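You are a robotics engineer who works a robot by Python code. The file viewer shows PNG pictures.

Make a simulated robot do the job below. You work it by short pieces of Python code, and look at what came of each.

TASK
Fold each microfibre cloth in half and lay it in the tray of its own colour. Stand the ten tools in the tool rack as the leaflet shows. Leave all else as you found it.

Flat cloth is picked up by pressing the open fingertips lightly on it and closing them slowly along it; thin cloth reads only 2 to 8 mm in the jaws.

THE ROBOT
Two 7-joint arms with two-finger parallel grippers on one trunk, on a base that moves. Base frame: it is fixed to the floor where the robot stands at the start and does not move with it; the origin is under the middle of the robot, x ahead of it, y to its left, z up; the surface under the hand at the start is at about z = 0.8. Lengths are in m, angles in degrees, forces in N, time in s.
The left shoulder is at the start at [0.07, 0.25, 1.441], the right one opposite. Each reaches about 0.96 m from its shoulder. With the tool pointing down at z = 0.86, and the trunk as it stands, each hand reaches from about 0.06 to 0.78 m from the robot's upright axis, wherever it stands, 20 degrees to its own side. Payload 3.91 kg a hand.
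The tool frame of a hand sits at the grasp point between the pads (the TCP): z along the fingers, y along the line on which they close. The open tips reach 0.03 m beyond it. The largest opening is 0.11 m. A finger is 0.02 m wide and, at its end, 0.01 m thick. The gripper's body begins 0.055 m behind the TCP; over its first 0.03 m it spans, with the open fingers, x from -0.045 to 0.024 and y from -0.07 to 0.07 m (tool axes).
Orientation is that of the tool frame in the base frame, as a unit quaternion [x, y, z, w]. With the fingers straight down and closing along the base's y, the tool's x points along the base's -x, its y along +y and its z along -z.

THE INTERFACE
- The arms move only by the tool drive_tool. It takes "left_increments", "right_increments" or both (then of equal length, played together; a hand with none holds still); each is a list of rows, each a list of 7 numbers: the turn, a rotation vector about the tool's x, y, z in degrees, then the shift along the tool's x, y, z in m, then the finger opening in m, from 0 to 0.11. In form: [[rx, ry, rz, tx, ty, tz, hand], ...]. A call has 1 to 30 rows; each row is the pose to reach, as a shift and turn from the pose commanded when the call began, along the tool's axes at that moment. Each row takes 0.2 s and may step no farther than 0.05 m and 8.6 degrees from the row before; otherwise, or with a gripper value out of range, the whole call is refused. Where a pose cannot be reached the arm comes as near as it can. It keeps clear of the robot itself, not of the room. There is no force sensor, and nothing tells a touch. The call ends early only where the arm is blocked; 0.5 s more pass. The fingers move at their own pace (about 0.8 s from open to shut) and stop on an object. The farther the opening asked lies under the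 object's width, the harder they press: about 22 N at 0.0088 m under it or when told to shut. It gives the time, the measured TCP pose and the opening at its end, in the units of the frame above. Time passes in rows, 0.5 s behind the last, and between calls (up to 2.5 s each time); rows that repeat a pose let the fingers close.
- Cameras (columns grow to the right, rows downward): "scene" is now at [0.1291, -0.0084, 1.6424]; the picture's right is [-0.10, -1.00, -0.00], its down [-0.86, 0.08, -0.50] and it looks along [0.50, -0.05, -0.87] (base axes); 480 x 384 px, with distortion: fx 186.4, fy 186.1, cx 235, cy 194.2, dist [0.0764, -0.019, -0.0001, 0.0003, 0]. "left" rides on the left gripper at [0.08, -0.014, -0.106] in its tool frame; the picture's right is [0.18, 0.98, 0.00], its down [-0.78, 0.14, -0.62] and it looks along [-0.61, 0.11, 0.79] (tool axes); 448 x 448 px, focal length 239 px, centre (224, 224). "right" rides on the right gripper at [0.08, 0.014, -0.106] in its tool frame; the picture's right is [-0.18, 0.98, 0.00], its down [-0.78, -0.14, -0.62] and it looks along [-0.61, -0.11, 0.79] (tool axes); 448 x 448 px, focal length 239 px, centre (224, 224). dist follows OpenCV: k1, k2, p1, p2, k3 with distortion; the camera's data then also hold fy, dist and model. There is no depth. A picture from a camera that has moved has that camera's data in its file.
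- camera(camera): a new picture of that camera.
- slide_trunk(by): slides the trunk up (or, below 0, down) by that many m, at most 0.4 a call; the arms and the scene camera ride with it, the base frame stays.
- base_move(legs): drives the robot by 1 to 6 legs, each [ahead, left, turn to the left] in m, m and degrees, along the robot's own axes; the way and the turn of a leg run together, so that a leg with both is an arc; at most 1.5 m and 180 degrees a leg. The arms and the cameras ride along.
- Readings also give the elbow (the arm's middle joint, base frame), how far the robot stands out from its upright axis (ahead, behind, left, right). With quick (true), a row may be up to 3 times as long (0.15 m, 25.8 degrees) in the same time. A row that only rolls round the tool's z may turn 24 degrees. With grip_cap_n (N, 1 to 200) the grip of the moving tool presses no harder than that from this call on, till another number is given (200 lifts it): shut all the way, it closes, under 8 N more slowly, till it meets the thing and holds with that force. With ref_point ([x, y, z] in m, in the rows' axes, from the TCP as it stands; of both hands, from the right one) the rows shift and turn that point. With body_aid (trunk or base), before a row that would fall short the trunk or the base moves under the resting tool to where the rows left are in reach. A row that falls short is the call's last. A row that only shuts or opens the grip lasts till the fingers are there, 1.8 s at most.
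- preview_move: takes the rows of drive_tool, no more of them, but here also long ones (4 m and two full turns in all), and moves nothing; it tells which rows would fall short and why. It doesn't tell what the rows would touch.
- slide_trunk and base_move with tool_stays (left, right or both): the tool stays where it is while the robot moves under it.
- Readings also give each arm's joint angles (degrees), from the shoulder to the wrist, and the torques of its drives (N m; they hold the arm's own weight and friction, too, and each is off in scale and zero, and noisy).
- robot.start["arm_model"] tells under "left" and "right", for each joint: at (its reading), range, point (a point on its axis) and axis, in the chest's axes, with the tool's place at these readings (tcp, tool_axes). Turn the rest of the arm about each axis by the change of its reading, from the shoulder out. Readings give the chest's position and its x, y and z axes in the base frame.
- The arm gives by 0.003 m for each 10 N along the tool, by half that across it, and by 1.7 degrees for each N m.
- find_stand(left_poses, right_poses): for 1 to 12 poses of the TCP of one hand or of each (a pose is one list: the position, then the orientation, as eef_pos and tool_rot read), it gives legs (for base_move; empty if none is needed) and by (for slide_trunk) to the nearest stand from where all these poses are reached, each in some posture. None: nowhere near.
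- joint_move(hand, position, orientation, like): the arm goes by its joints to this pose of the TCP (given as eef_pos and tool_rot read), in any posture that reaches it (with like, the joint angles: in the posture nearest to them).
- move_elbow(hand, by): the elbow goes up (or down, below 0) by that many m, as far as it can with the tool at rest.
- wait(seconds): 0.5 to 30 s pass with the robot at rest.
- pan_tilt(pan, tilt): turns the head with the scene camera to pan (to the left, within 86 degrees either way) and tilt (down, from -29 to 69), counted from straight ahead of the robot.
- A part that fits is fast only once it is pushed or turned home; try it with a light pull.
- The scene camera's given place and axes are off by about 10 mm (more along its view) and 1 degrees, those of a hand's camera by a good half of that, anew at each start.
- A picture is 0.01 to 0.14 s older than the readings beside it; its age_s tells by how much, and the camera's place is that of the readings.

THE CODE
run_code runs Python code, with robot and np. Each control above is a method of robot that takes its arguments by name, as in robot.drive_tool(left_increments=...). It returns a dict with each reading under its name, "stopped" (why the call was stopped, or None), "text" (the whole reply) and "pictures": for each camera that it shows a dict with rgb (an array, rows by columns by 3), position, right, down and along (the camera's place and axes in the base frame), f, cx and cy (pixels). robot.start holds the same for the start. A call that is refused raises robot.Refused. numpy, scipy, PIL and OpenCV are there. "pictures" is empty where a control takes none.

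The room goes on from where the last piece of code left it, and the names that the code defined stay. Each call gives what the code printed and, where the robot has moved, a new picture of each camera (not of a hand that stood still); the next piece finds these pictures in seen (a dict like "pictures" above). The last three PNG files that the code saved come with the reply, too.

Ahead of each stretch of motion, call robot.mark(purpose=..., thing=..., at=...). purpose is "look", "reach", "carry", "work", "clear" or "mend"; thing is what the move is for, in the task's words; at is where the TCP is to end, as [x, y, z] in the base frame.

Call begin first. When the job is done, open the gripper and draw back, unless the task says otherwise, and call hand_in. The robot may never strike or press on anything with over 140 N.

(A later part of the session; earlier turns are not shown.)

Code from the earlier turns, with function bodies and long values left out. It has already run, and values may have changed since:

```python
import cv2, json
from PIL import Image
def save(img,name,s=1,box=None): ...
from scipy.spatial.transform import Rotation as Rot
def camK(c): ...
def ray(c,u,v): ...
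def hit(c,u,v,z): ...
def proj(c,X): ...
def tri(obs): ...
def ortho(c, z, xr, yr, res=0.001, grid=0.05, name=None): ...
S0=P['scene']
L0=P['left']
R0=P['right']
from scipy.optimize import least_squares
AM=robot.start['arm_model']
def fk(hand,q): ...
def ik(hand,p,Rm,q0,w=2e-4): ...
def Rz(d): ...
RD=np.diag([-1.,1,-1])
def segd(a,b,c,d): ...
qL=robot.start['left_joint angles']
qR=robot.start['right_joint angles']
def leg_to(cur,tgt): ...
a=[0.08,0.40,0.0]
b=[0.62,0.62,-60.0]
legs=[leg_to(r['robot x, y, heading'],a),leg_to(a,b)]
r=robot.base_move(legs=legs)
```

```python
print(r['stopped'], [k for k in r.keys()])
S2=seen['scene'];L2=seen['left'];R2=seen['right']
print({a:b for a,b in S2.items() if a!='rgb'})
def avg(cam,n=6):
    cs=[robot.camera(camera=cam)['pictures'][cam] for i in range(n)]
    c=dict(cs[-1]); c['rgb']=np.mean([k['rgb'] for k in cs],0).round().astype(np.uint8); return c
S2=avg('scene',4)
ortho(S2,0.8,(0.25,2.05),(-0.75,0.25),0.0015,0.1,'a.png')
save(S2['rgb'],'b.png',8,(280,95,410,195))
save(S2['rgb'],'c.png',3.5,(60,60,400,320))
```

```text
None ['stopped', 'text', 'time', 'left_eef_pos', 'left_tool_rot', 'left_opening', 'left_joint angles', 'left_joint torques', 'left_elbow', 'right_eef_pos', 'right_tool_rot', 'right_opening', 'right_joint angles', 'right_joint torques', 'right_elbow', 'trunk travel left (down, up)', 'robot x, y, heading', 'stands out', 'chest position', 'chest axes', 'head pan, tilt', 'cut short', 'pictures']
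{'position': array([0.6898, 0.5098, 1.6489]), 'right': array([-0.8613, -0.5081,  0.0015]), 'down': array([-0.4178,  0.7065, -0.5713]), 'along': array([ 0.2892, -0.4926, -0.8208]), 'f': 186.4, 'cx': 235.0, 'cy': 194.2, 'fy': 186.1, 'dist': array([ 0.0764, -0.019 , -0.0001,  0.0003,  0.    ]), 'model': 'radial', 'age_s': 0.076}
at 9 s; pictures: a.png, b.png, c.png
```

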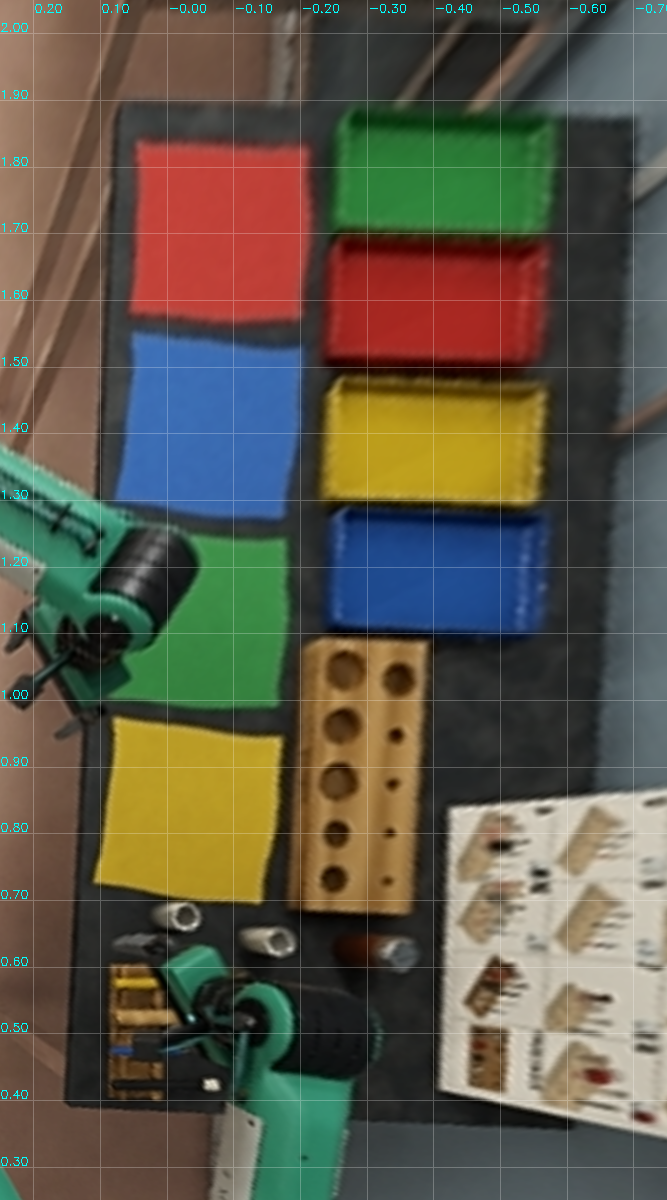

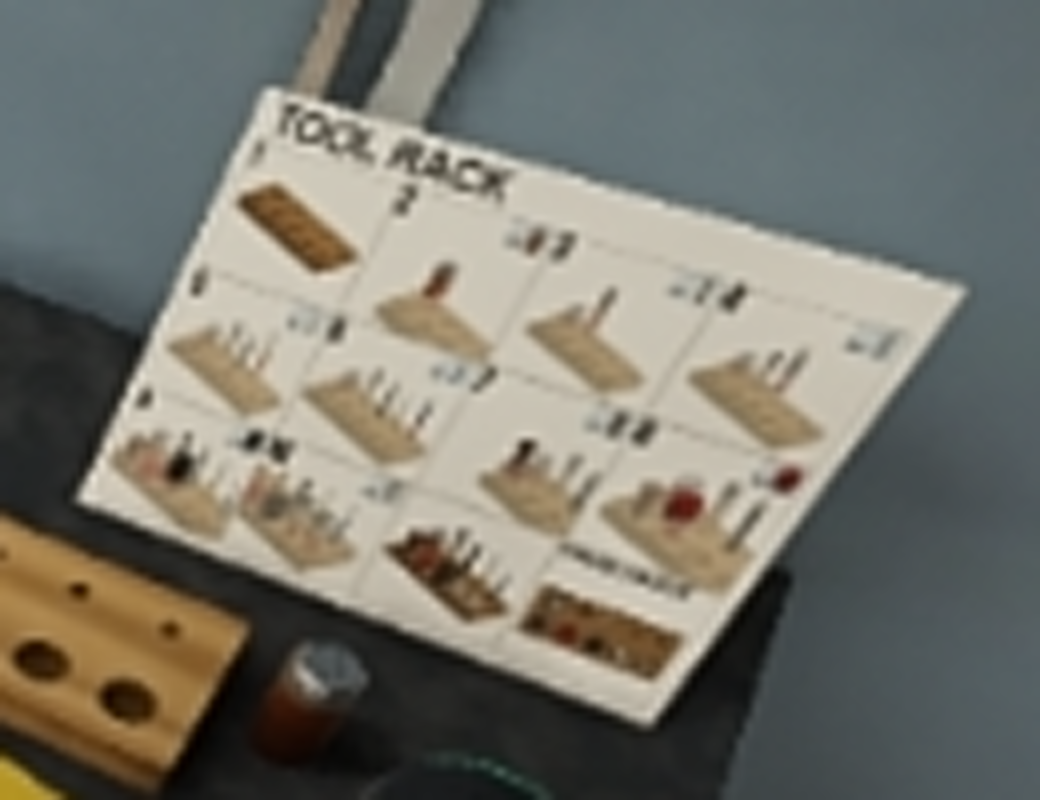

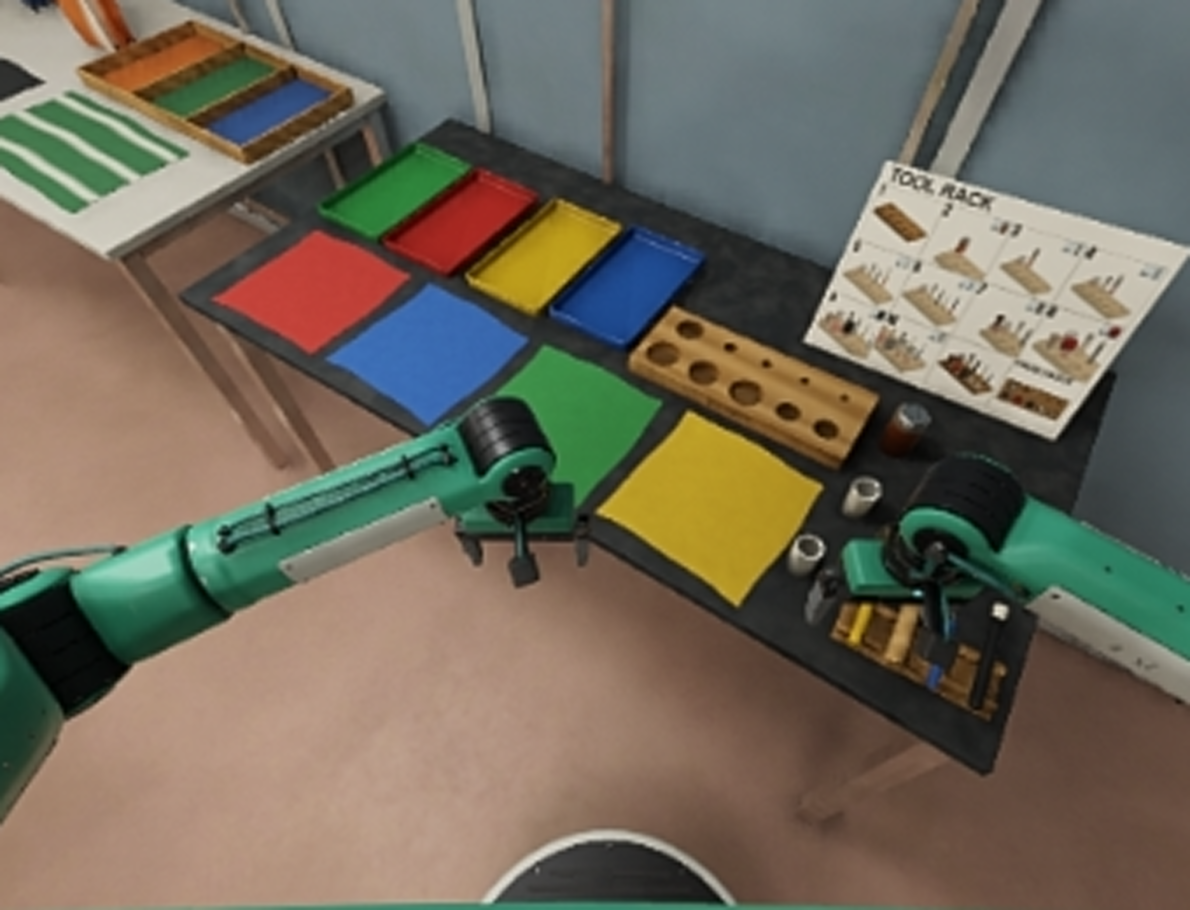

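```python
print('legs',hit(S2,292.9,291.4,0.0),hit(S2,140.5,193,0.0))
from scipy.spatial.transform import Slerp
ST={'r':r}
GR={'left':0.11,'right':0.11}
CMD={}
LOG=[]
def pose(h):
    r=ST['r']; return np.array(r[h+'_eef_pos'],float),Rot.from_quat(r[h+'_tool_rot']).as_matrix()
def upd(r,show=True):
    ST['r']=r
    if show:
        for h in ('left','right'):
            p,R=pose(h); print(h,p,'z',R[:,2].round(3),'y',R[:,1].round(3),'open',r[h+'_opening'],'q',r[h+'_joint angles'],'elb',r[h+'_elbow'])
        print('t',r['time'],'base',r['robot x, y, heading'],'chest z',r['chest position'][2],'stopped',r['stopped'],{k:v for k,v in r.items() if k not in robot.start})
    return r
def ang(A,B): return np.degrees(Rot.from_matrix(A.T@B).magnitude())
def plan(way,v=0.04,w=7.0,rnd=0.0,start=None,ease=True):
    # way: {hand:[(p,R,g),...]}; g = opening asked on the way to that point (None: keep)
    hs=list(way); n=len(way[hs[0]]); st={h:(start[h] if start else pose(h)) for h in hs}
    Ps={h:[st[h][0]]+[np.array(x[0],float) for x in way[h]] for h in hs}
    Rs={h:[st[h][1]] for h in hs}
    for h in hs:
        for x in way[h]: Rs[h].append(Rs[h][-1] if x[1] is None else x[1])
    vs=v if np.ndim(v) else [v]*n
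    cost=[max(0.05,max(max(np.linalg.norm(Ps[h][i+1]-Ps[h][i])/vs[i],ang(Rs[h][i],Rs[h][i+1])/w) for h in hs)) for i in range(n)]
    T=np.r_[0,np.cumsum(cost)]; tot=T[-1]
    e=1.5 if ease else 0.0
    N=int(np.ceil(tot+e)); t=np.arange(1,N+1)/N
    if ease:
        a=min(0.5,e/N); s=np.where(t<a,t*t/(2*a),np.where(t>1-a,(1-a)-(1-t)**2/(2*a),t-a/2))/(1-a)*tot
    else: s=t*tot
    s=np.clip(s,0,tot); out={}
    for h in hs:
        Pm=np.array(Ps[h]); sl=Slerp(T,Rot.from_matrix(np.array(Rs[h])))
        gs=[];g=GR[h]
        for x in way[h]:
            g=g if x[2] is None else x[2]; gs.append(g)
        L=[]
        for si in s:
            k=min(rnd,si,tot-si); ss=np.clip(si+np.linspace(-k,k,9),0,tot)
            p=np.array([np.interp(ss,T,Pm[:,j]).mean() for j in range(3)])
            L.append((p,sl(ss).mean().as_matrix(),gs[min(n-1,max(0,np.searchsorted(T,si-1e-9)-1))]))
        out[h]=L
    return st,out
def torows(st,L): return [list(map(float,np.r_[np.degrees(Rot.from_matrix(st[1].T@R).as_rotvec()),st[1].T@(p-st[0]),g])) for p,R,g in L]
def play(st,out,show=True,**kw):
    hs=list(out); N=len(out[hs[0]]); st=dict(st); i=0
    nc=int(np.ceil(N/30)); ch=int(np.ceil(N/nc))
    while i<N:
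        r=robot.drive_tool(**{h+'_increments':torows(st[h],out[h][i:i+ch]) for h in hs},**kw)
        for h in hs:
            last=out[h][min(N,i+ch)-1]; st[h]=last[:2]; GR[h]=last[2]; CMD[h]=last[:2]
        i+=ch; ST['r']=r
        if r['stopped'] or any(k not in robot.start for k in r if k!='cut short'): print('!!',r['text']); break
    upd(r,show); return r
def go(way,v=0.04,w=7.0,rnd=0.0,start=None,ease=True,show=True,**kw):
    st,out=plan(way,v,w,rnd,start,ease); return play(st,out,show,**kw)
def prev(way):
    rows={}
    for h in way:
        L=[];R=pose(h)[1]
        for p,Rm,g in way[h]:
            R=R if Rm is None else Rm; L.append((np.array(p,float),R,GR[h] if g is None else g))
        rows[h+'_increments']=torows(pose(h),L)
    t=robot.preview_move(**rows)['text']; print(t); return t
def base_to(*tg,show=True,**kw):
    cur=ST['r']['robot x, y, heading']; legs=[]
    for t in tg: legs.append(leg_to(cur,t)); cur=t
    return upd(robot.base_move(legs=legs,**kw),show)
def Rh(deg): return Rz(deg)@RD
VIEWS={'S0':(S0,robot.start),'L0':(L0,robot.start),'R0':(R0,robot.start),'S2':(S2,r),'L2':(L2,r),'R2':(R2,r)}
robot.mark(purpose="reach",thing="yellow microfibre cloth",at=[0.835,-0.03,0.9])
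r=base_to([0.70,0.345,-60.6])
c=np.array([0.835,-0.032,1.02]); hd=-96.25; d=Rz(hd)[:,0]
prev({'left':[(c-0.095*d,Rh(hd),0.05)],'right':[(c+0.095*d,Rh(hd),0.05)]})
```

```text
legs [0.4156 0.0849 0.    ] [2.1434 0.0182 0.    ]
left [ 1.0252 -0.0356  0.9953] z [ 0.001  0.002 -1.   ] y [0.872 0.49  0.002] open 0.11 q [40.5, 28.3, -66.9, 102.9, 47.7, -94.3, 63.8] elb [1.2206, 0.2791, 1.1716]
right [ 0.6649 -0.1549  1.0109] z [ 0.001  0.002 -1.   ] y [0.873 0.488 0.002] open 0.1097 q [20.9, 52.0, -47.5, 120.0, -130.5, 91.4, -128.1] elb [0.3002, -0.0821, 1.2043]
t 11.1 base [0.6986, 0.344, -60.8] chest z 1.4405 stopped None {}
every row is in reach
at 11 s; pictures: scene, right, left
```

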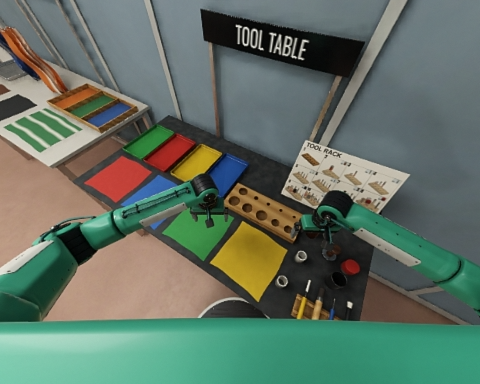

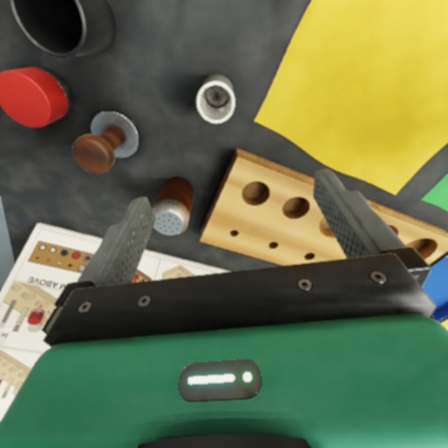

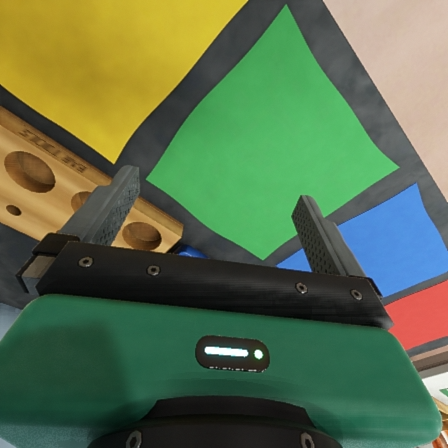

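```python
def keep(tag,cams=('scene','left','right'),n=3):
    for cam in cams:
        VIEWS[cam[0].upper()+str(tag)]=(avg(cam,n),ST['r'])
keep(3)
def V(k): return VIEWS[k][0]
def crop(c,uv,rad=14,s=9,mark=None,label=''):
    u0=int(round(uv[0]))-rad; v0=int(round(uv[1]))-rad
    pad=cv2.copyMakeBorder(c['rgb'],200,200,200,200,cv2.BORDER_CONSTANT)
    if not(-180<u0<600 and -180<v0<550): return np.zeros((2*rad*s,2*rad*s,3),np.uint8)
    im=cv2.resize(pad[v0+200:v0+200+2*rad,u0+200:u0+200+2*rad],None,fx=s,fy=s,interpolation=cv2.INTER_CUBIC).copy()
    if im.shape[:2]!=(2*rad*s,2*rad*s): return np.zeros((2*rad*s,2*rad*s,3),np.uint8)
    q=((np.array(uv)-[u0,v0]+0.5)*s).round().astype(int)
    cv2.drawMarker(im,(int(q[0]),int(q[1])),(255,0,255),cv2.MARKER_CROSS,9,1)
    cv2.putText(im,label,(2,12),0,0.42,(0,255,255),1)
    return im
def sheet(ims,nc,name):
    while len(ims)%nc: ims=ims+[np.zeros_like(ims[0])]
    Image.fromarray(np.vstack([np.hstack(ims[i:i+nc]) for i in range(0,len(ims),nc)])).save(name)
HUE={'yellow':(20,34),'green':(50,85),'blue':(98,118),'red':(170,188)}
def cmask(c,col):
    hsv=cv2.cvtColor(c['rgb'],cv2.COLOR_RGB2HSV).astype(int); h=hsv[...,0]; a,b=HUE[col]
    h=np.where(h<12,h+180,h)
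    return ((h>=a)&(h<=b)&(hsv[...,1]>110)&(hsv[...,2]>80))
def corner(c,uv,col,rad=12):
    # sub-pixel cloth corner: two lines fitted to the colour edge near uv
    s=6; u0=int(round(uv[0]))-2*rad; v0=int(round(uv[1]))-2*rad
    pad=cv2.copyMakeBorder(c['rgb'],100,100,100,100,cv2.BORDER_REPLICATE).astype(np.float32)
    im=pad[v0+100:v0+100+4*rad,u0+100:u0+100+4*rad]
    m=cv2.copyMakeBorder(cmask(c,col).astype(np.uint8),100,100,100,100,cv2.BORDER_REPLICATE)[v0+100:v0+100+4*rad,u0+100:u0+100+4*rad]
    ci=np.median(im[cv2.erode(m,np.ones((3,3)))>0],0); bg=np.array([70,70,70.])
    w=ci-ci.mean(); f=((im-im.mean(2,keepdims=True))@w)/(w@w)
    F=cv2.resize(f,None,fx=s,fy=s,interpolation=cv2.INTER_CUBIC)
    cs=cv2.findContours((F>0.5).astype(np.uint8),cv2.RETR_LIST,cv2.CHAIN_APPROX_NONE)[0]
    cs=[(k[:,0]+0.5)/s-0.5+[u0,v0] for k in cs if len(k)>60]
    k=min(cs,key=lambda k:np.linalg.norm(k-uv,axis=1).min())
    n=len(k); st=4*s; a=np.roll(k,st,0)-k; b=np.roll(k,-st,0)-k
    cosv=(a*b).sum(1)/np.linalg.norm(a,axis=1)/np.linalg.norm(b,axis=1)
    cosv[np.linalg.norm(k-uv,axis=1)>rad]=-2; i=cosv.argmax()
    ls=[]
    for sg in (1,-1):
        q=k[(i+sg*np.arange(2*s,int(rad*0.8*s)))%n]; m0=q.mean(0); nn=np.linalg.svd(q-m0)[2][1]; ls.append((nn,nn@m0))
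    return np.linalg.solve(np.array([ls[0][0],ls[1][0]]),np.array([ls[0][1],ls[1][1]]))
PT={'Y1':([0.724,0.105,0.803],'yellow'),'Y2':([0.973,0.078,0.803],'yellow'),'Y3':([0.945,-0.172,0.803],'yellow'),'Y4':([0.697,-0.142,0.803],'yellow'),
    'G1':([1.003,0.083,0.803],'green'),'G2':([1.255,0.075,0.803],'green'),'G3':([1.243,-0.178,0.803],'green'),'G4':([0.99,-0.166,0.803],'green'),
    'B1':([1.298,0.078,0.803],'blue'),'B2':([1.553,0.052,0.803],'blue'),'B3':([1.53,-0.2,0.803],'blue'),'B4':([1.275,-0.175,0.803],'blue'),
    'R1':([1.582,0.052,0.803],'red'),'R2':([1.84,0.045,0.803],'red'),'R3':([1.83,-0.21,0.803],'red'),'R4':([1.572,-0.2,0.803],'red')}
ims=[];CAND=[]
for vk in VIEWS:
    c=V(vk)
    for pk,(X,col) in PT.items():
        uv=proj(c,X); H,W=c['rgb'].shape[:2]
        if not(3<uv[0]<W-3 and 3<uv[1]<H-3): continue
        if vk[0]!='S' and uv[1]>270: continue
        try: q=corner(c,uv,col,7 if vk[0]=='S' else 12)
        except Exception as e: continue
        if np.linalg.norm(q-uv)>14: continue
        CAND.append((vk,pk,q)); ims.append(crop(c,q,12,5,label='%d %s %s'%(len(CAND)-1,vk,pk)))
sheet(ims,10,'a.png')
```

```text
numpy/_core/fromnumeric.py:3860: RuntimeWarning: Mean of empty slice.
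  return _methods._mean(a, axis=axis, dtype=dtype,
numpy/_core/_methods.py:136: RuntimeWarning: invalid value encountered in divide
  ret = um.true_divide(
at 11 s; pictures: a.png
```

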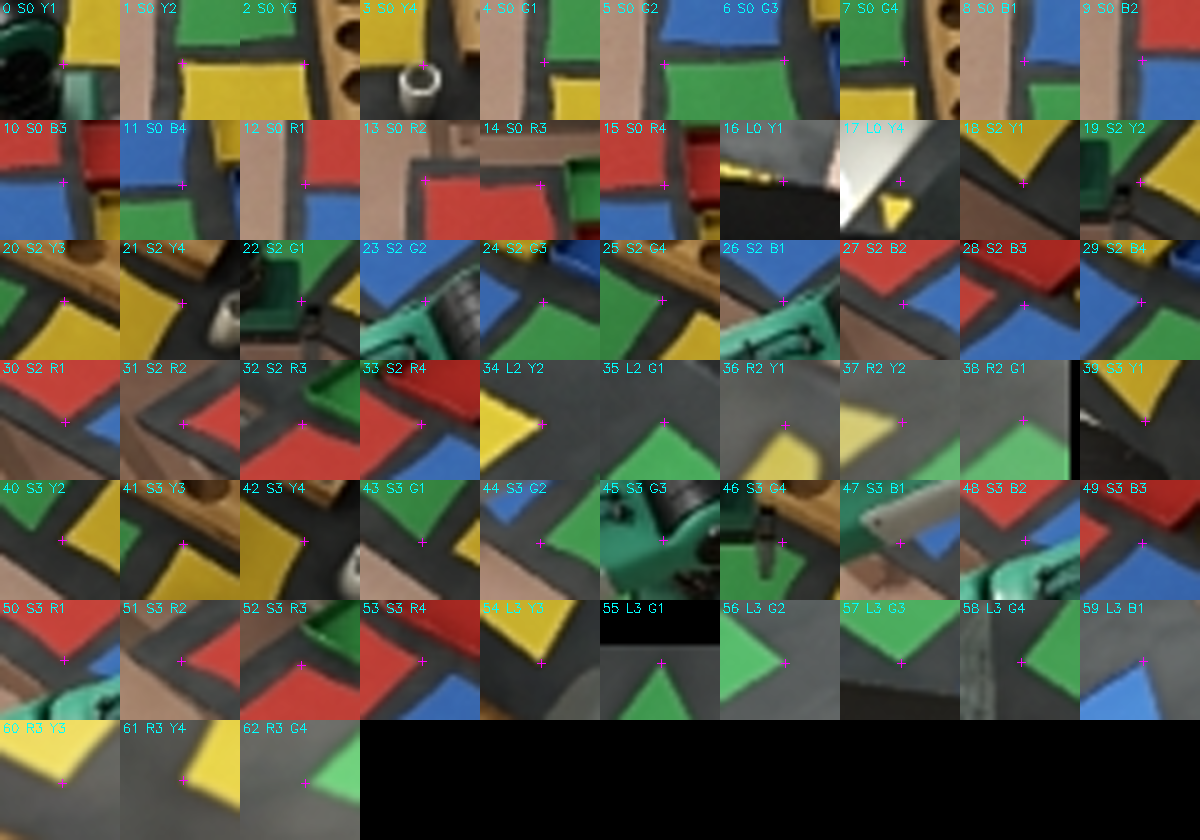

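```python
OBS=[o for i,o in enumerate(CAND) if i not in (0,3,16,17,22,23,36,45,46,47,48)]
CAL={k:np.zeros(6) for k in 'SLR'}
def fix(c,k,cal=None,od=None,base=None):
    x=(CAL[k] if cal is None else cal); R=np.array([c['right'],c['down'],c['along']],float)
    u,_,vt=np.linalg.svd(R); R=u@vt
    p=np.array(c['position'])+R.T@x[3:]; R=(R.T@Rot.from_rotvec(x[:3]).as_matrix()).T
    if od is not None:
        b=np.array([base[0],base[1],0]); Q=Rz(np.degrees(od[2])); p=Q@(p-b)+b+[od[0],od[1],0]; R=R@Q.T
    d=dict(c); d.update(position=p,right=R[0],down=R[1],along=R[2]); return d
def standof(vk): return tuple(np.round(VIEWS[vk][1]['robot x, y, heading'][:2],2))
def ba(OBS,X0,flat=(),odo=(0.003,0.002),extra=None,verbose=True):
    pk=sorted({o[1] for o in OBS}); sk=[]
    def sid(vk):
        b=np.array(VIEWS[vk][1]['robot x, y, heading'])
        for i,s in enumerate(sk):
            if np.linalg.norm((b-s)*[1,1,0.01])<0.006: return i
        sk.append(b); return len(sk)-1
    vks=sorted({o[0] for o in OBS},key=list(VIEWS).index); sv={vk:sid(vk) for vk in vks}; ns=len(sk)
    byv={vk:([pk.index(o[1]) for o in OBS if o[0]==vk],np.array([o[2] for o in OBS if o[0]==vk])) for vk in vks}
    fi=[pk.index(k) for k in flat if k in pk]; Xi=np.array([X0[k] for k in pk],float)
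    def un(x): return {k:x[6*i:6*i+6] for i,k in enumerate('SLR')},x[18:18+3*ns].reshape(-1,3),x[18+3*ns:].reshape(-1,3)
    def f(x,det=False):
        cal,od,X=un(x); o=[];D={}
        for vk in vks:
            c=fix(V(vk),vk[0],cal[vk[0]],od[sv[vk]],sk[sv[vk]]); e=proj(c,X[byv[vk][0]])-byv[vk][1]; D[vk]=e
            o.append(e.ravel()/(0.35 if vk[0]=='S' else 0.6))
        if det: return D
        for k in 'SLR':
            s=1 if k=='S' else 0.6
            o.append(cal[k]/(s*np.array([0.012,0.012,0.012,0.007,0.007,0.012])))
        o.append((od/[odo[0],odo[0],odo[1]]).ravel())
        if fi: o.append((X[fi,2]-X[fi,2].mean())/0.001)
        o.append(((X-Xi)/0.1).ravel())
        if extra: o.append(extra(cal,dict(zip(pk,X))))
        return np.concatenate(o)
    x0=np.r_[np.concatenate([CAL[k] for k in 'SLR']),np.zeros(3*ns),Xi.ravel()]
    s=least_squares(f,x0,loss='soft_l1',x_scale=0.01); cal,od,X=un(s.x)
    if verbose:
        for k in 'SLR': print(k,np.degrees(cal[k][:3]).round(2),(cal[k][3:]*1000).round(1))
        for b,o in zip(sk,od): print('stand',b,(o[:2]*1000).round(1),np.degrees(o[2]).round(2))
        print({vk:round(float(np.sqrt((e**2).mean())),2) for vk,e in f(s.x,True).items()})
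    return cal,dict(zip(pk,X)),(sk,od,f(s.x,True))
X0={k:v[0] for k,v in PT.items()}
cal,XS,_=ba(OBS,X0,flat=list(PT))
for k in XS: print(k,XS[k])
save(V('L3')['rgb'],'a.png',5,(100,150,360,290)); save(V('R3')['rgb'],'b.png',5,(100,150,360,290))
```

```text
S [-0.56  0.17 -0.23] [-2.  -5.4  9.8]
L [-0.08  0.45 -0.01] [ 0.8  0.9 -5.8]
R [ 0.16 -0.13  0.02] [-1.2 -2.6  1.4]
stand [-0.0012 -0.0005 -0.1   ] [-0.3  0. ] -0.01
stand [  0.6176   0.6283 -59.3   ] [ 0.5 -0.1] 0.04
stand [  0.6986   0.344  -60.8   ] [-0.1  0. ] -0.02
{'S0': 0.26, 'S2': 0.11, 'L2': 0.11, 'R2': 0.27, 'S3': 0.14, 'L3': 0.11, 'R3': 0.19}
B1 [1.2917 0.0833 0.7956]
B2 [1.5423 0.058  0.7953]
B3 [ 1.5162 -0.1918  0.7956]
B4 [ 1.2674 -0.1663  0.7955]
G1 [1.001  0.089  0.7948]
G2 [1.2508 0.0789 0.7952]
G3 [ 1.2373 -0.1731  0.7954]
G4 [ 0.9876 -0.1632  0.795 ]
R1 [1.5698 0.0616 0.7954]
R2 [1.8193 0.055  0.7953]
R3 [ 1.8108 -0.1975  0.7956]
R4 [ 1.5604 -0.1884  0.7955]
Y1 [0.7277 0.1097 0.7954]
Y2 [0.9746 0.0819 0.7956]
Y3 [ 0.9442 -0.1694  0.7957]
Y4 [ 0.6964 -0.1407  0.7954]
at 11 s; pictures: a.png, b.png
```

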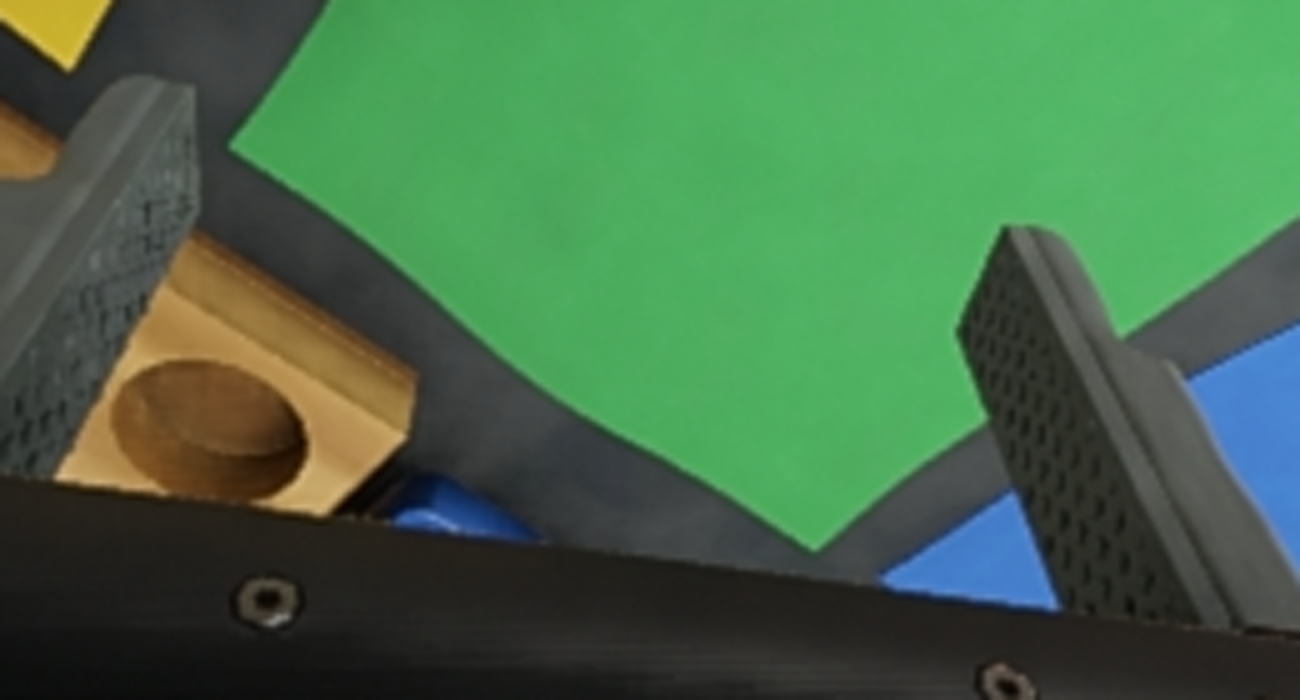

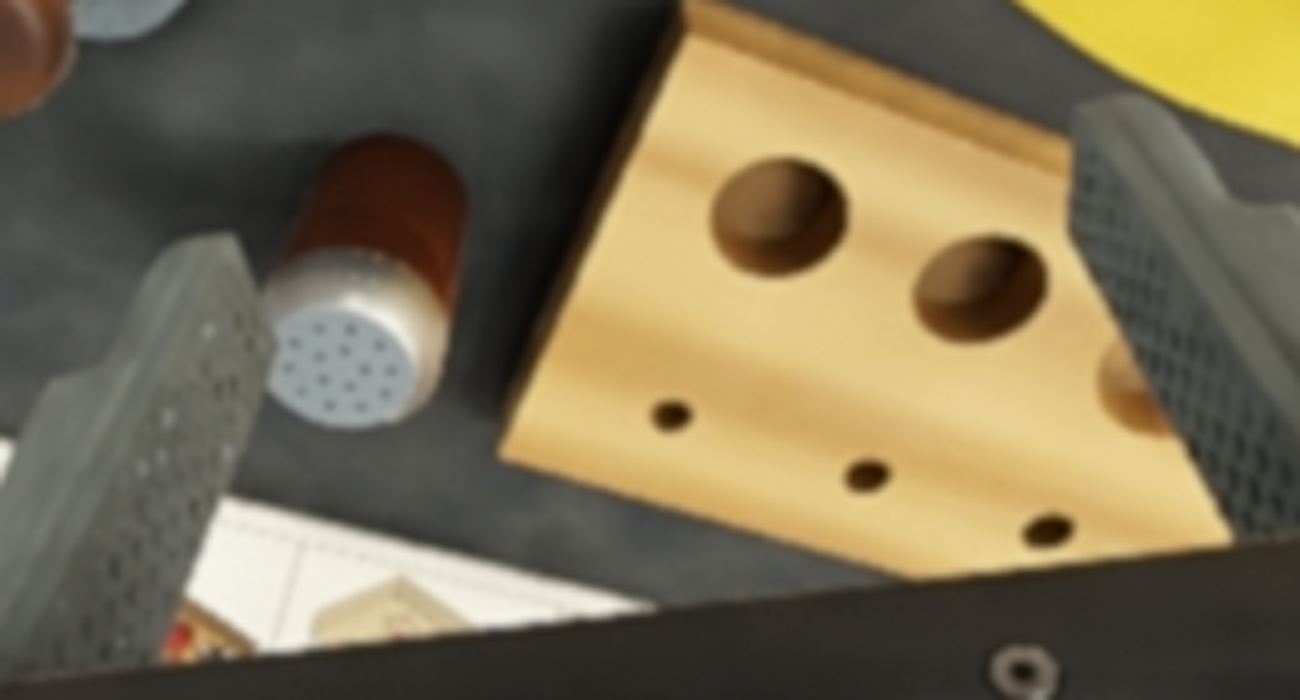

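```python
def cp(X,Y,o=(100,150),s=5): return np.array([o[0]+(X+0.5)/s-0.5,o[1]+(Y+0.5)/s-0.5])
FT=[('L3',[0.01,-0.055,0.03],cp(195,86)),('L3',[-0.01,-0.055,0.03],cp(200,212)),('L3',[0.01,0.055,0.03],cp(1005,227)),('L3',[-0.01,0.055,0.03],cp(957,330)),
    ('R3',[0.01,-0.0549,0.03],cp(235,235)),('R3',[-0.01,-0.0549,0.03],cp(277,345)),('R3',[0.01,0.0549,0.03],cp(1075,105)),('R3',[-0.01,0.0549,0.03],cp(1068,228))]
def vpose(vk):
    h={'L':'left','R':'right'}[vk[0]]; r=VIEWS[vk][1]; return np.array(r[h+'_eef_pos']),Rot.from_quat(r[h+'_tool_rot']).as_matrix()
def ftres(cal,X=None):
    o=[]
    for vk,pt,uv in FT:
        p,R=vpose(vk); o.append(proj(fix(V(vk),vk[0],cal[vk[0]]),p+R@np.array(pt))-uv)
    return np.concatenate(o)/0.7
print((ftres(CAL)*0.7).reshape(-1,2).T)
cal,XS,_=ba(OBS,X0,flat=list(PT),odo=(0.0007,0.001),extra=ftres)
print((ftres(cal)*0.7).reshape(-1,2).T)
for k in XS: print(k,XS[k])
```

```text
[[-1.0852 -0.8098  9.3001  7.6399 -7.1104 -4.4736 -3.8056 -3.761 ]
 [ 3.2737  5.9674  3.0258  6.3294  0.8192  2.68   -0.4025  2.7717]]
S [-0.63  0.2  -0.32] [-2.2 -9.8  5.4]
L [-0.09  0.3  -0.18] [ 1.9  4.  -9.7]
R [ 0.12  0.05 -0.12] [-3.4  1.5 -2.8]
stand [-0.0012 -0.0005 -0.1   ] [-0.1 -0.1] -0.02
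stand [  0.6176   0.6283 -59.3   ] [0.2 0. ] 0.03
stand [  0.6986   0.344  -60.8   ] [-0.1  0.1] -0.01
{'S0': 0.26, 'S2': 0.12, 'L2': 0.12, 'R2': 0.3, 'S3': 0.15, 'L3': 0.13, 'R3': 0.21}
[[ 0.1398  0.093   0.1981 -0.3639 -0.6286  1.3012 -0.0081 -0.2744]
 [-0.3678  0.9658 -1.359   0.8613 -0.579   1.0431 -1.0318  1.7345]]
B1 [1.2909 0.0835 0.8005]
B2 [1.5412 0.0587 0.8003]
B3 [ 1.5156 -0.1909  0.8006]
B4 [ 1.2671 -0.1658  0.8005]
G1 [1.001  0.0889 0.7999]
G2 [1.2503 0.0791 0.8002]
G3 [ 1.2373 -0.1727  0.8004]
G4 [ 0.988  -0.1635  0.8   ]
R1 [1.5687 0.0624 0.8004]
R2 [1.8175 0.0562 0.8003]
R3 [ 1.8093 -0.196   0.8006]
R4 [ 1.5597 -0.1875  0.8005]
Y1 [0.7271 0.109  0.8004]
Y2 [0.9745 0.0817 0.8007]
Y3 [ 0.9444 -0.1699  0.8006]
Y4 [ 0.6956 -0.142   0.8003]
at 11 s; pictures: none, as the robot has not moved
```

```python
CAL.update(cal)
def C(k): return fix(V(k),k[0])
def cur(cam,n=2): return fix(avg(cam,n),cam[0].upper())
def clothpts(c,col,cen,z=0.801,half=0.19,res=0.001):
    xr=(cen[0]-half,cen[0]+half); yr=(cen[1]-half,cen[1]+half)
    im=ortho(c,z,xr,yr,res,None).astype(np.float32)
    n=im.shape[0]; ci=np.median(im[n//2-30:n//2+30,n//2-30:n//2+30].reshape(-1,3),0); w=ci-ci.mean()
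    f=((im-im.mean(2,keepdims=True))@w)/(w@w)
    m=((f>0.5)&cv2.dilate(cmask({'rgb':im.astype(np.uint8)},col).astype(np.uint8),np.ones((7,7)))).astype(np.uint8)
    nl,lab=cv2.connectedComponents(m); m=lab==lab[n//2,n//2]
    ii,jj=np.nonzero(m); return np.stack([xr[1]-ii*res,yr[1]-jj*res],1)
def midline(pts,k,sep=0.095):
    a=(XS[k+'1']+XS[k+'2'])[:2]/2; b=(XS[k+'3']+XS[k+'4'])[:2]/2
    d=(b-a)/np.linalg.norm(b-a); n=np.array([-d[1],d[0]]); c=(a+b)/2
    s=(pts-c)@d; t=(pts-c)@n
    return c,d,[(round(x,3),round(float(t[abs(s-x)<0.006].mean()),4),round(float(np.ptp(t[abs(s-x)<0.002])),3)) for x in (-0.115,-sep,-0.05,0,0.05,sep,0.115)],(s[abs(t)<0.01].min(),s[abs(t)<0.01].max())
for vk in ('S0','S2','S3'): print(vk,midline(clothpts(C(vk),'yellow',(0.835,-0.03)),'Y'))
o1=ortho(C('S3'),0.825,(1.05,1.95),(-0.62,-0.12),0.001,0.05);o2=ortho(C('S0'),0.825,(1.05,1.95),(-0.62,-0.12),0.001,0.05)
Image.fromarray(np.hstack([o1,o2])).save('a.png')
ortho(C('S3'),0.801,(0.62,1.05),(-0.25,0.18),0.0005,0.05,'b.png')
```

```text
S0 (array([ 0.8354, -0.0303]), array([-0.1215, -0.9926]), [(-0.115, 0.0042, 0.246), (-0.095, -0.0016, 0.247), (-0.05, -0.002, 0.25), (0, 0.0009, 0.247), (0.05, -0.0055, 0.251), (0.095, -0.0024, 0.249), (0.115, -0.0018, 0.248)], (np.float64(-0.1201818917556604), np.float64(0.1333327560189754)))
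S2 (array([ 0.8354, -0.0303]), array([-0.1215, -0.9926]), [(-0.115, -0.0008, 0.247), (-0.095, -0.0017, 0.247), (-0.05, -0.0026, 0.25), (0, -0.0051, 0.254), (0.05, -0.0057, 0.25), (0.095, -0.0026, 0.247), (0.115, -0.0013, 0.248)], (np.float64(-0.12070861360247466), np.float64(0.1339404442680008)))
S3 (array([ 0.8354, -0.0303]), array([-0.1215, -0.9926]), [(-0.115, -0.0003, 0.25), (-0.095, -0.0009, 0.248), (-0.05, -0.0019, 0.251), (0, -0.0048, 0.254), (0.05, -0.005, 0.249), (0.095, -0.002, 0.246), (0.115, -0.0006, 0.248)], (np.float64(-0.12105294092809298), np.float64(0.1333327560189754)))
at 11 s; pictures: a.png, b.png
```

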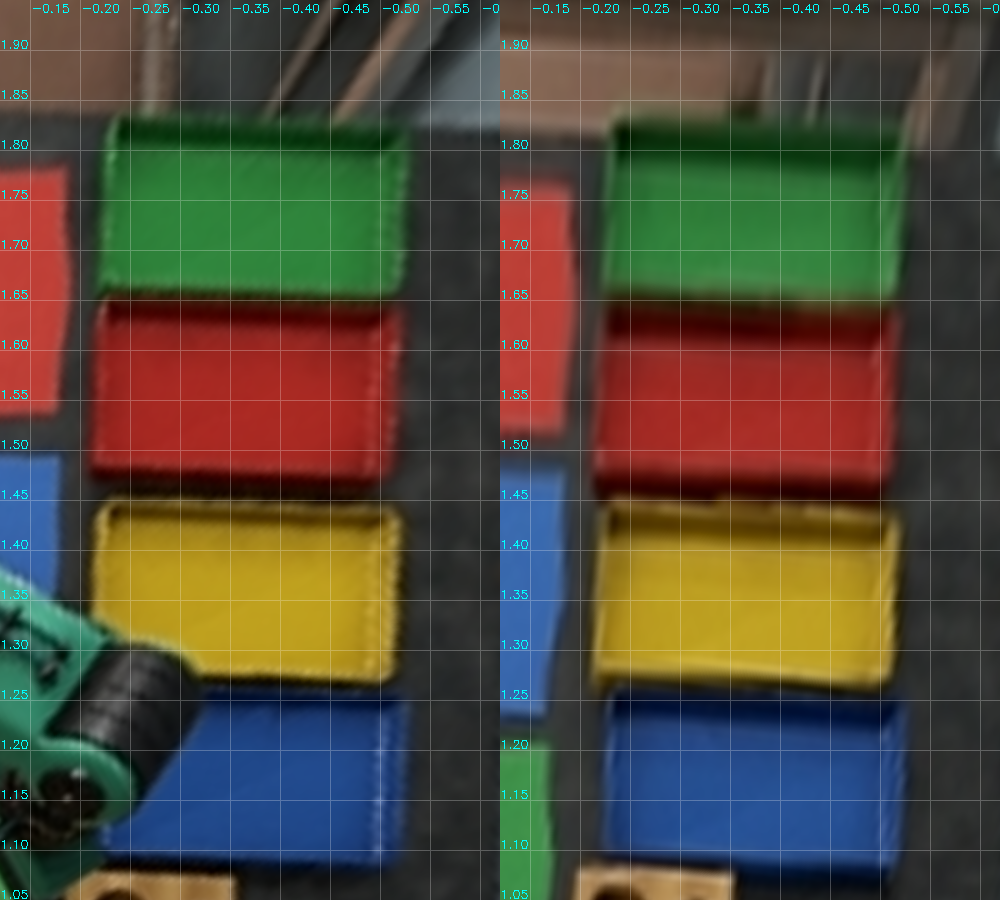

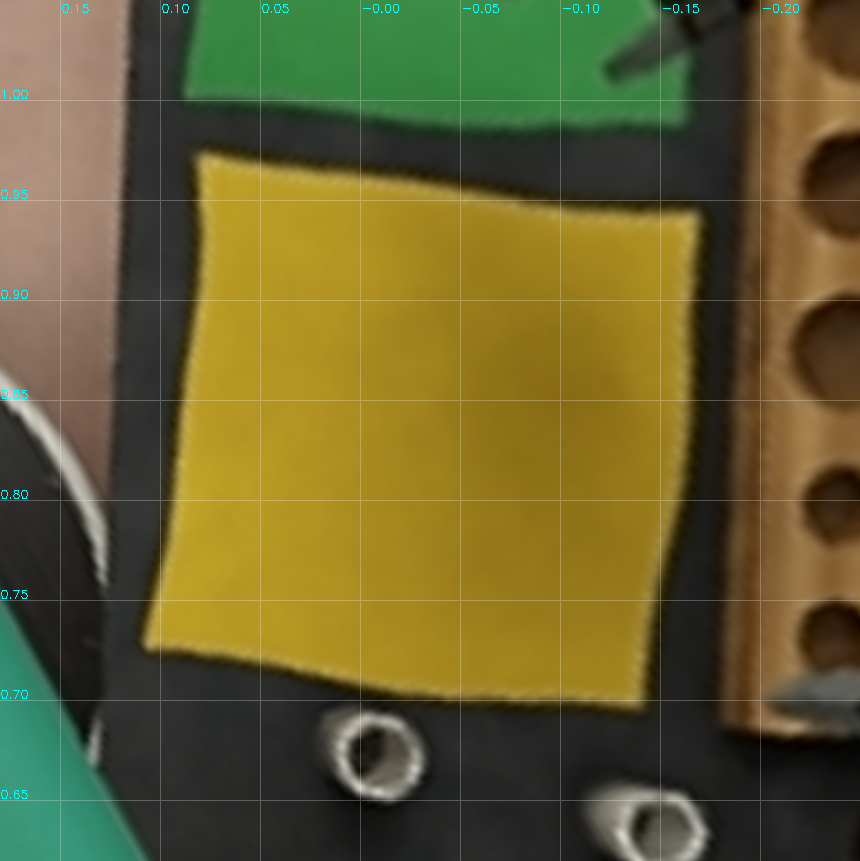

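```python
def pinchpts(c,d,t,s,sep=0.095):
    d=np.array(d,float); d/=np.linalg.norm(d); n=np.array([-d[1],d[0]]); c=np.array(c)+n*t+d*s
    return {'left':c-sep*d,'right':c+sep*d},np.degrees(np.arctan2(d[1],d[0]))
PP,hd=pinchpts([0.8354,-0.0303],[-0.1215,-0.9926],-0.002,0.005)
print(PP,hd)
robot.mark(purpose="reach",thing="yellow microfibre cloth",at=[*map(float,PP['right']),0.83])
r=go({h:[(np.r_[PP[h],1.01],Rh(hd),0.05)] for h in PP})
r=upd(robot.slide_trunk(by=-0.14))
```

```text
{'left': array([0.8443, 0.0593]), 'right': array([ 0.8213, -0.1293])} -96.9786200985208
!! time: 13.6
left_eef_pos: [0.8436, 0.0589, 1.0099]
left_tool_rot: [0.748, 0.663, 0.0, 0.0]
left_opening: 0.0502
left_joint angles: [38.7, 17.7, -83.4, 117.8, 41.4, -101.6, 55.5]
left_joint torques: [18.12, -1.44, 8.38, 4.96, 0.1, 0.36, -0.17]
left_elbow: [1.1606, 0.2453, 1.1406]
right_eef_pos: [0.8208, -0.1302, 1.0111]
right_tool_rot: [0.748, 0.664, -0.002, 0.0]
right_opening: 0.0503
right_joint angles: [33.9, 30.4, -58.5, 108.9, -135.6, 99.8, -83.3]
right_joint torques: [15.42, 2.5, 7.01, 5.68, 0.06, -0.14, -0.02]
right_elbow: [0.4514, -0.1096, 1.154]
left joints allow a turn about the tool's z of: [270.0, -140.0]
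right joints allow a turn about the tool's z of: [280.0, -100.0]
trunk travel left (down, up): [-0.876, 0.064]
robot x, y, heading: [0.6986, 0.3441, -60.8]
stands out: [0.525, 0.29, 0.417, 0.519]
chest position: [0.7017, 0.3391, 1.4419]
chest axes: [[0.4897, -0.8719, -0.003], [0.8719, 0.4897, 0.0005], [0.001, -0.0029, 1.0]]
head pan, tilt: [-0.1, 54.9]
left [0.8436 0.0589 1.0099] z [ 0.  0. -1.] y [ 0.993 -0.12   0.   ] open 0.0502 q [38.7, 17.7, -83.4, 117.8, 41.4, -101.6, 55.5] elb [1.1606, 0.2453, 1.1406]
right [ 0.8208 -0.1302  1.0111] z [-0.003 -0.003 -1.   ] y [ 0.993 -0.119 -0.003] open 0.0503 q [33.9, 30.4, -58.5, 108.9, -135.6, 99.8, -83.3] elb [0.4514, -0.1096, 1.154]
t 13.6 base [0.6986, 0.3441, -60.8] chest z 1.4419 stopped None {"left joints allow a turn about the tool's z of": [270.0, -140.0], "right joints allow a turn about the tool's z of": [280.0, -100.0]}
left [0.8434 0.0586 0.8696] z [ 0.  0. -1.] y [ 0.993 -0.12   0.   ] open 0.0502 q [39.0, 17.6, -83.6, 117.7, 41.6, -101.4, 55.7] elb [1.1592, 0.2399, 0.9991]
right [ 0.8201 -0.1292  0.8706] z [-0.003 -0.005 -1.   ] y [ 0.993 -0.119 -0.002] open 0.0503 q [33.9, 30.4, -58.5, 108.9, -135.6, 99.8, -83.3] elb [0.4535, -0.1107, 1.0128]
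t 15.9 base [0.6986, 0.3441, -60.8] chest z 1.301 stopped None {}
at 16 s; pictures: scene, right, left
```

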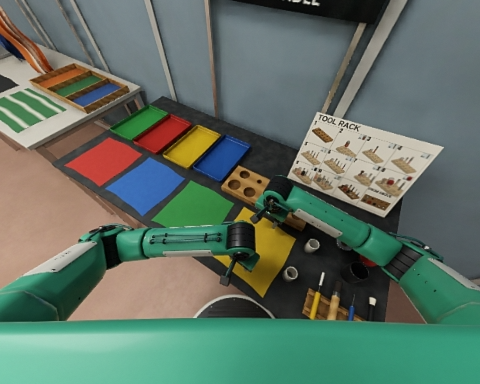

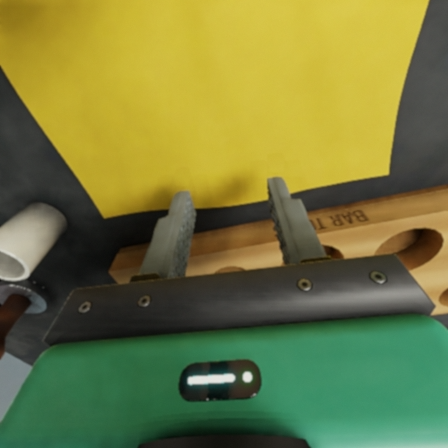

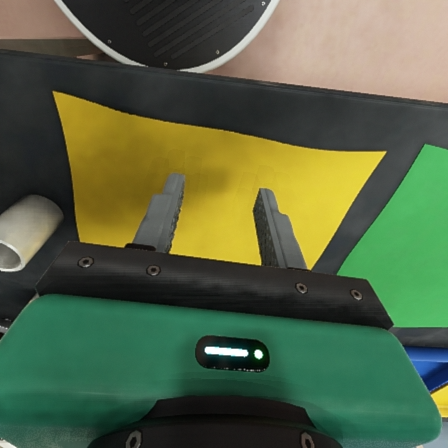

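```python
def odd(r): return {k:v for k,v in r.items() if k not in robot.start and 'joints allow' not in k}
def play(st,out,show=True,**kw):
    hs=list(out); N=len(out[hs[0]]); st=dict(st); i=0
    nc=int(np.ceil(N/30)); ch=int(np.ceil(N/nc))
    while i<N:
        r=robot.drive_tool(**{h+'_increments':torows(st[h],out[h][i:i+ch]) for h in hs},**kw)
        for h in hs:
            last=out[h][min(N,i+ch)-1]; st[h]=last[:2]; GR[h]=last[2]; CMD[h]=last[:2]
        i+=ch; ST['r']=r
        if r['stopped']: print('!!',r['text']); upd(r,False); raise RuntimeError('stopped')
        if odd(r): print('note',odd(r))
        if max(np.linalg.norm(pose(h)[0]-CMD[h][0]) for h in hs)>0.012: print('!! off',r['text']); raise RuntimeError('off target')
    upd(r,show); return r
keep(4)
def addcorners(vks,name='a.png',pts=None):
    ims=[];CAND=[]
    for vk in vks:
        c=C(vk)
        for pk,(X,col) in PT.items():
            if pts and pk not in pts: continue
            uv=proj(c,XS[pk]); H,W=c['rgb'].shape[:2]
            if not(3<uv[0]<W-3 and 3<uv[1]<H-3): continue
            if vk[0]!='S' and uv[1]>270: continue
            try: q=corner(c,uv,col,7 if vk[0]=='S' else 12)
            except Exception as e: continue
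            if np.linalg.norm(q-uv)>(1.5 if vk[0]=='S' else 5): continue
            CAND.append((vk,pk,q)); ims.append(crop(c,q,12,5,label='%d %s %s'%(len(CAND)-1,vk,pk)))
            print(len(CAND)-1,vk,pk,(q-uv).round(1),end='; ')
    if ims: sheet(ims,10,name)
    return CAND
import warnings; warnings.filterwarnings('ignore')
CAND=addcorners(['S4','L4','R4'])
save(V('L4')['rgb'],'b.png',8,(150,160,310,250)); save(V('R4')['rgb'],'c.png',8,(150,160,310,250))
```

```text
0 S4 Y1 [0.3 0.2]; 1 S4 Y3 [0.3 0.2]; 2 S4 Y4 [-0.6  0.2]; 3 S4 G2 [ 0.7 -0. ]; 4 S4 G3 [ 0.4 -0.1]; 5 S4 G4 [-0.   0.2]; 6 S4 B1 [ 0.1 -0.1]; 7 S4 B2 [0. 0.]; 8 S4 B3 [ 0.1 -0.1]; 9 S4 B4 [ 0.5 -0.2]; 10 S4 R1 [0.2 0.2]; 11 S4 R2 [-0.1  0. ]; 12 S4 R3 [-0.   0.1]; 13 S4 R4 [ 0.5 -0.1]; 14 L4 Y1 [-4.6  1.8]; 15 L4 Y2 [-1.6  0.1]; 16 L4 G1 [-1.1 -0.1]; 17 R4 Y3 [-3.5  2. ]; 18 R4 Y4 [-0.4  0.7];
at 16 s; pictures: a.png, b.png, c.png
```

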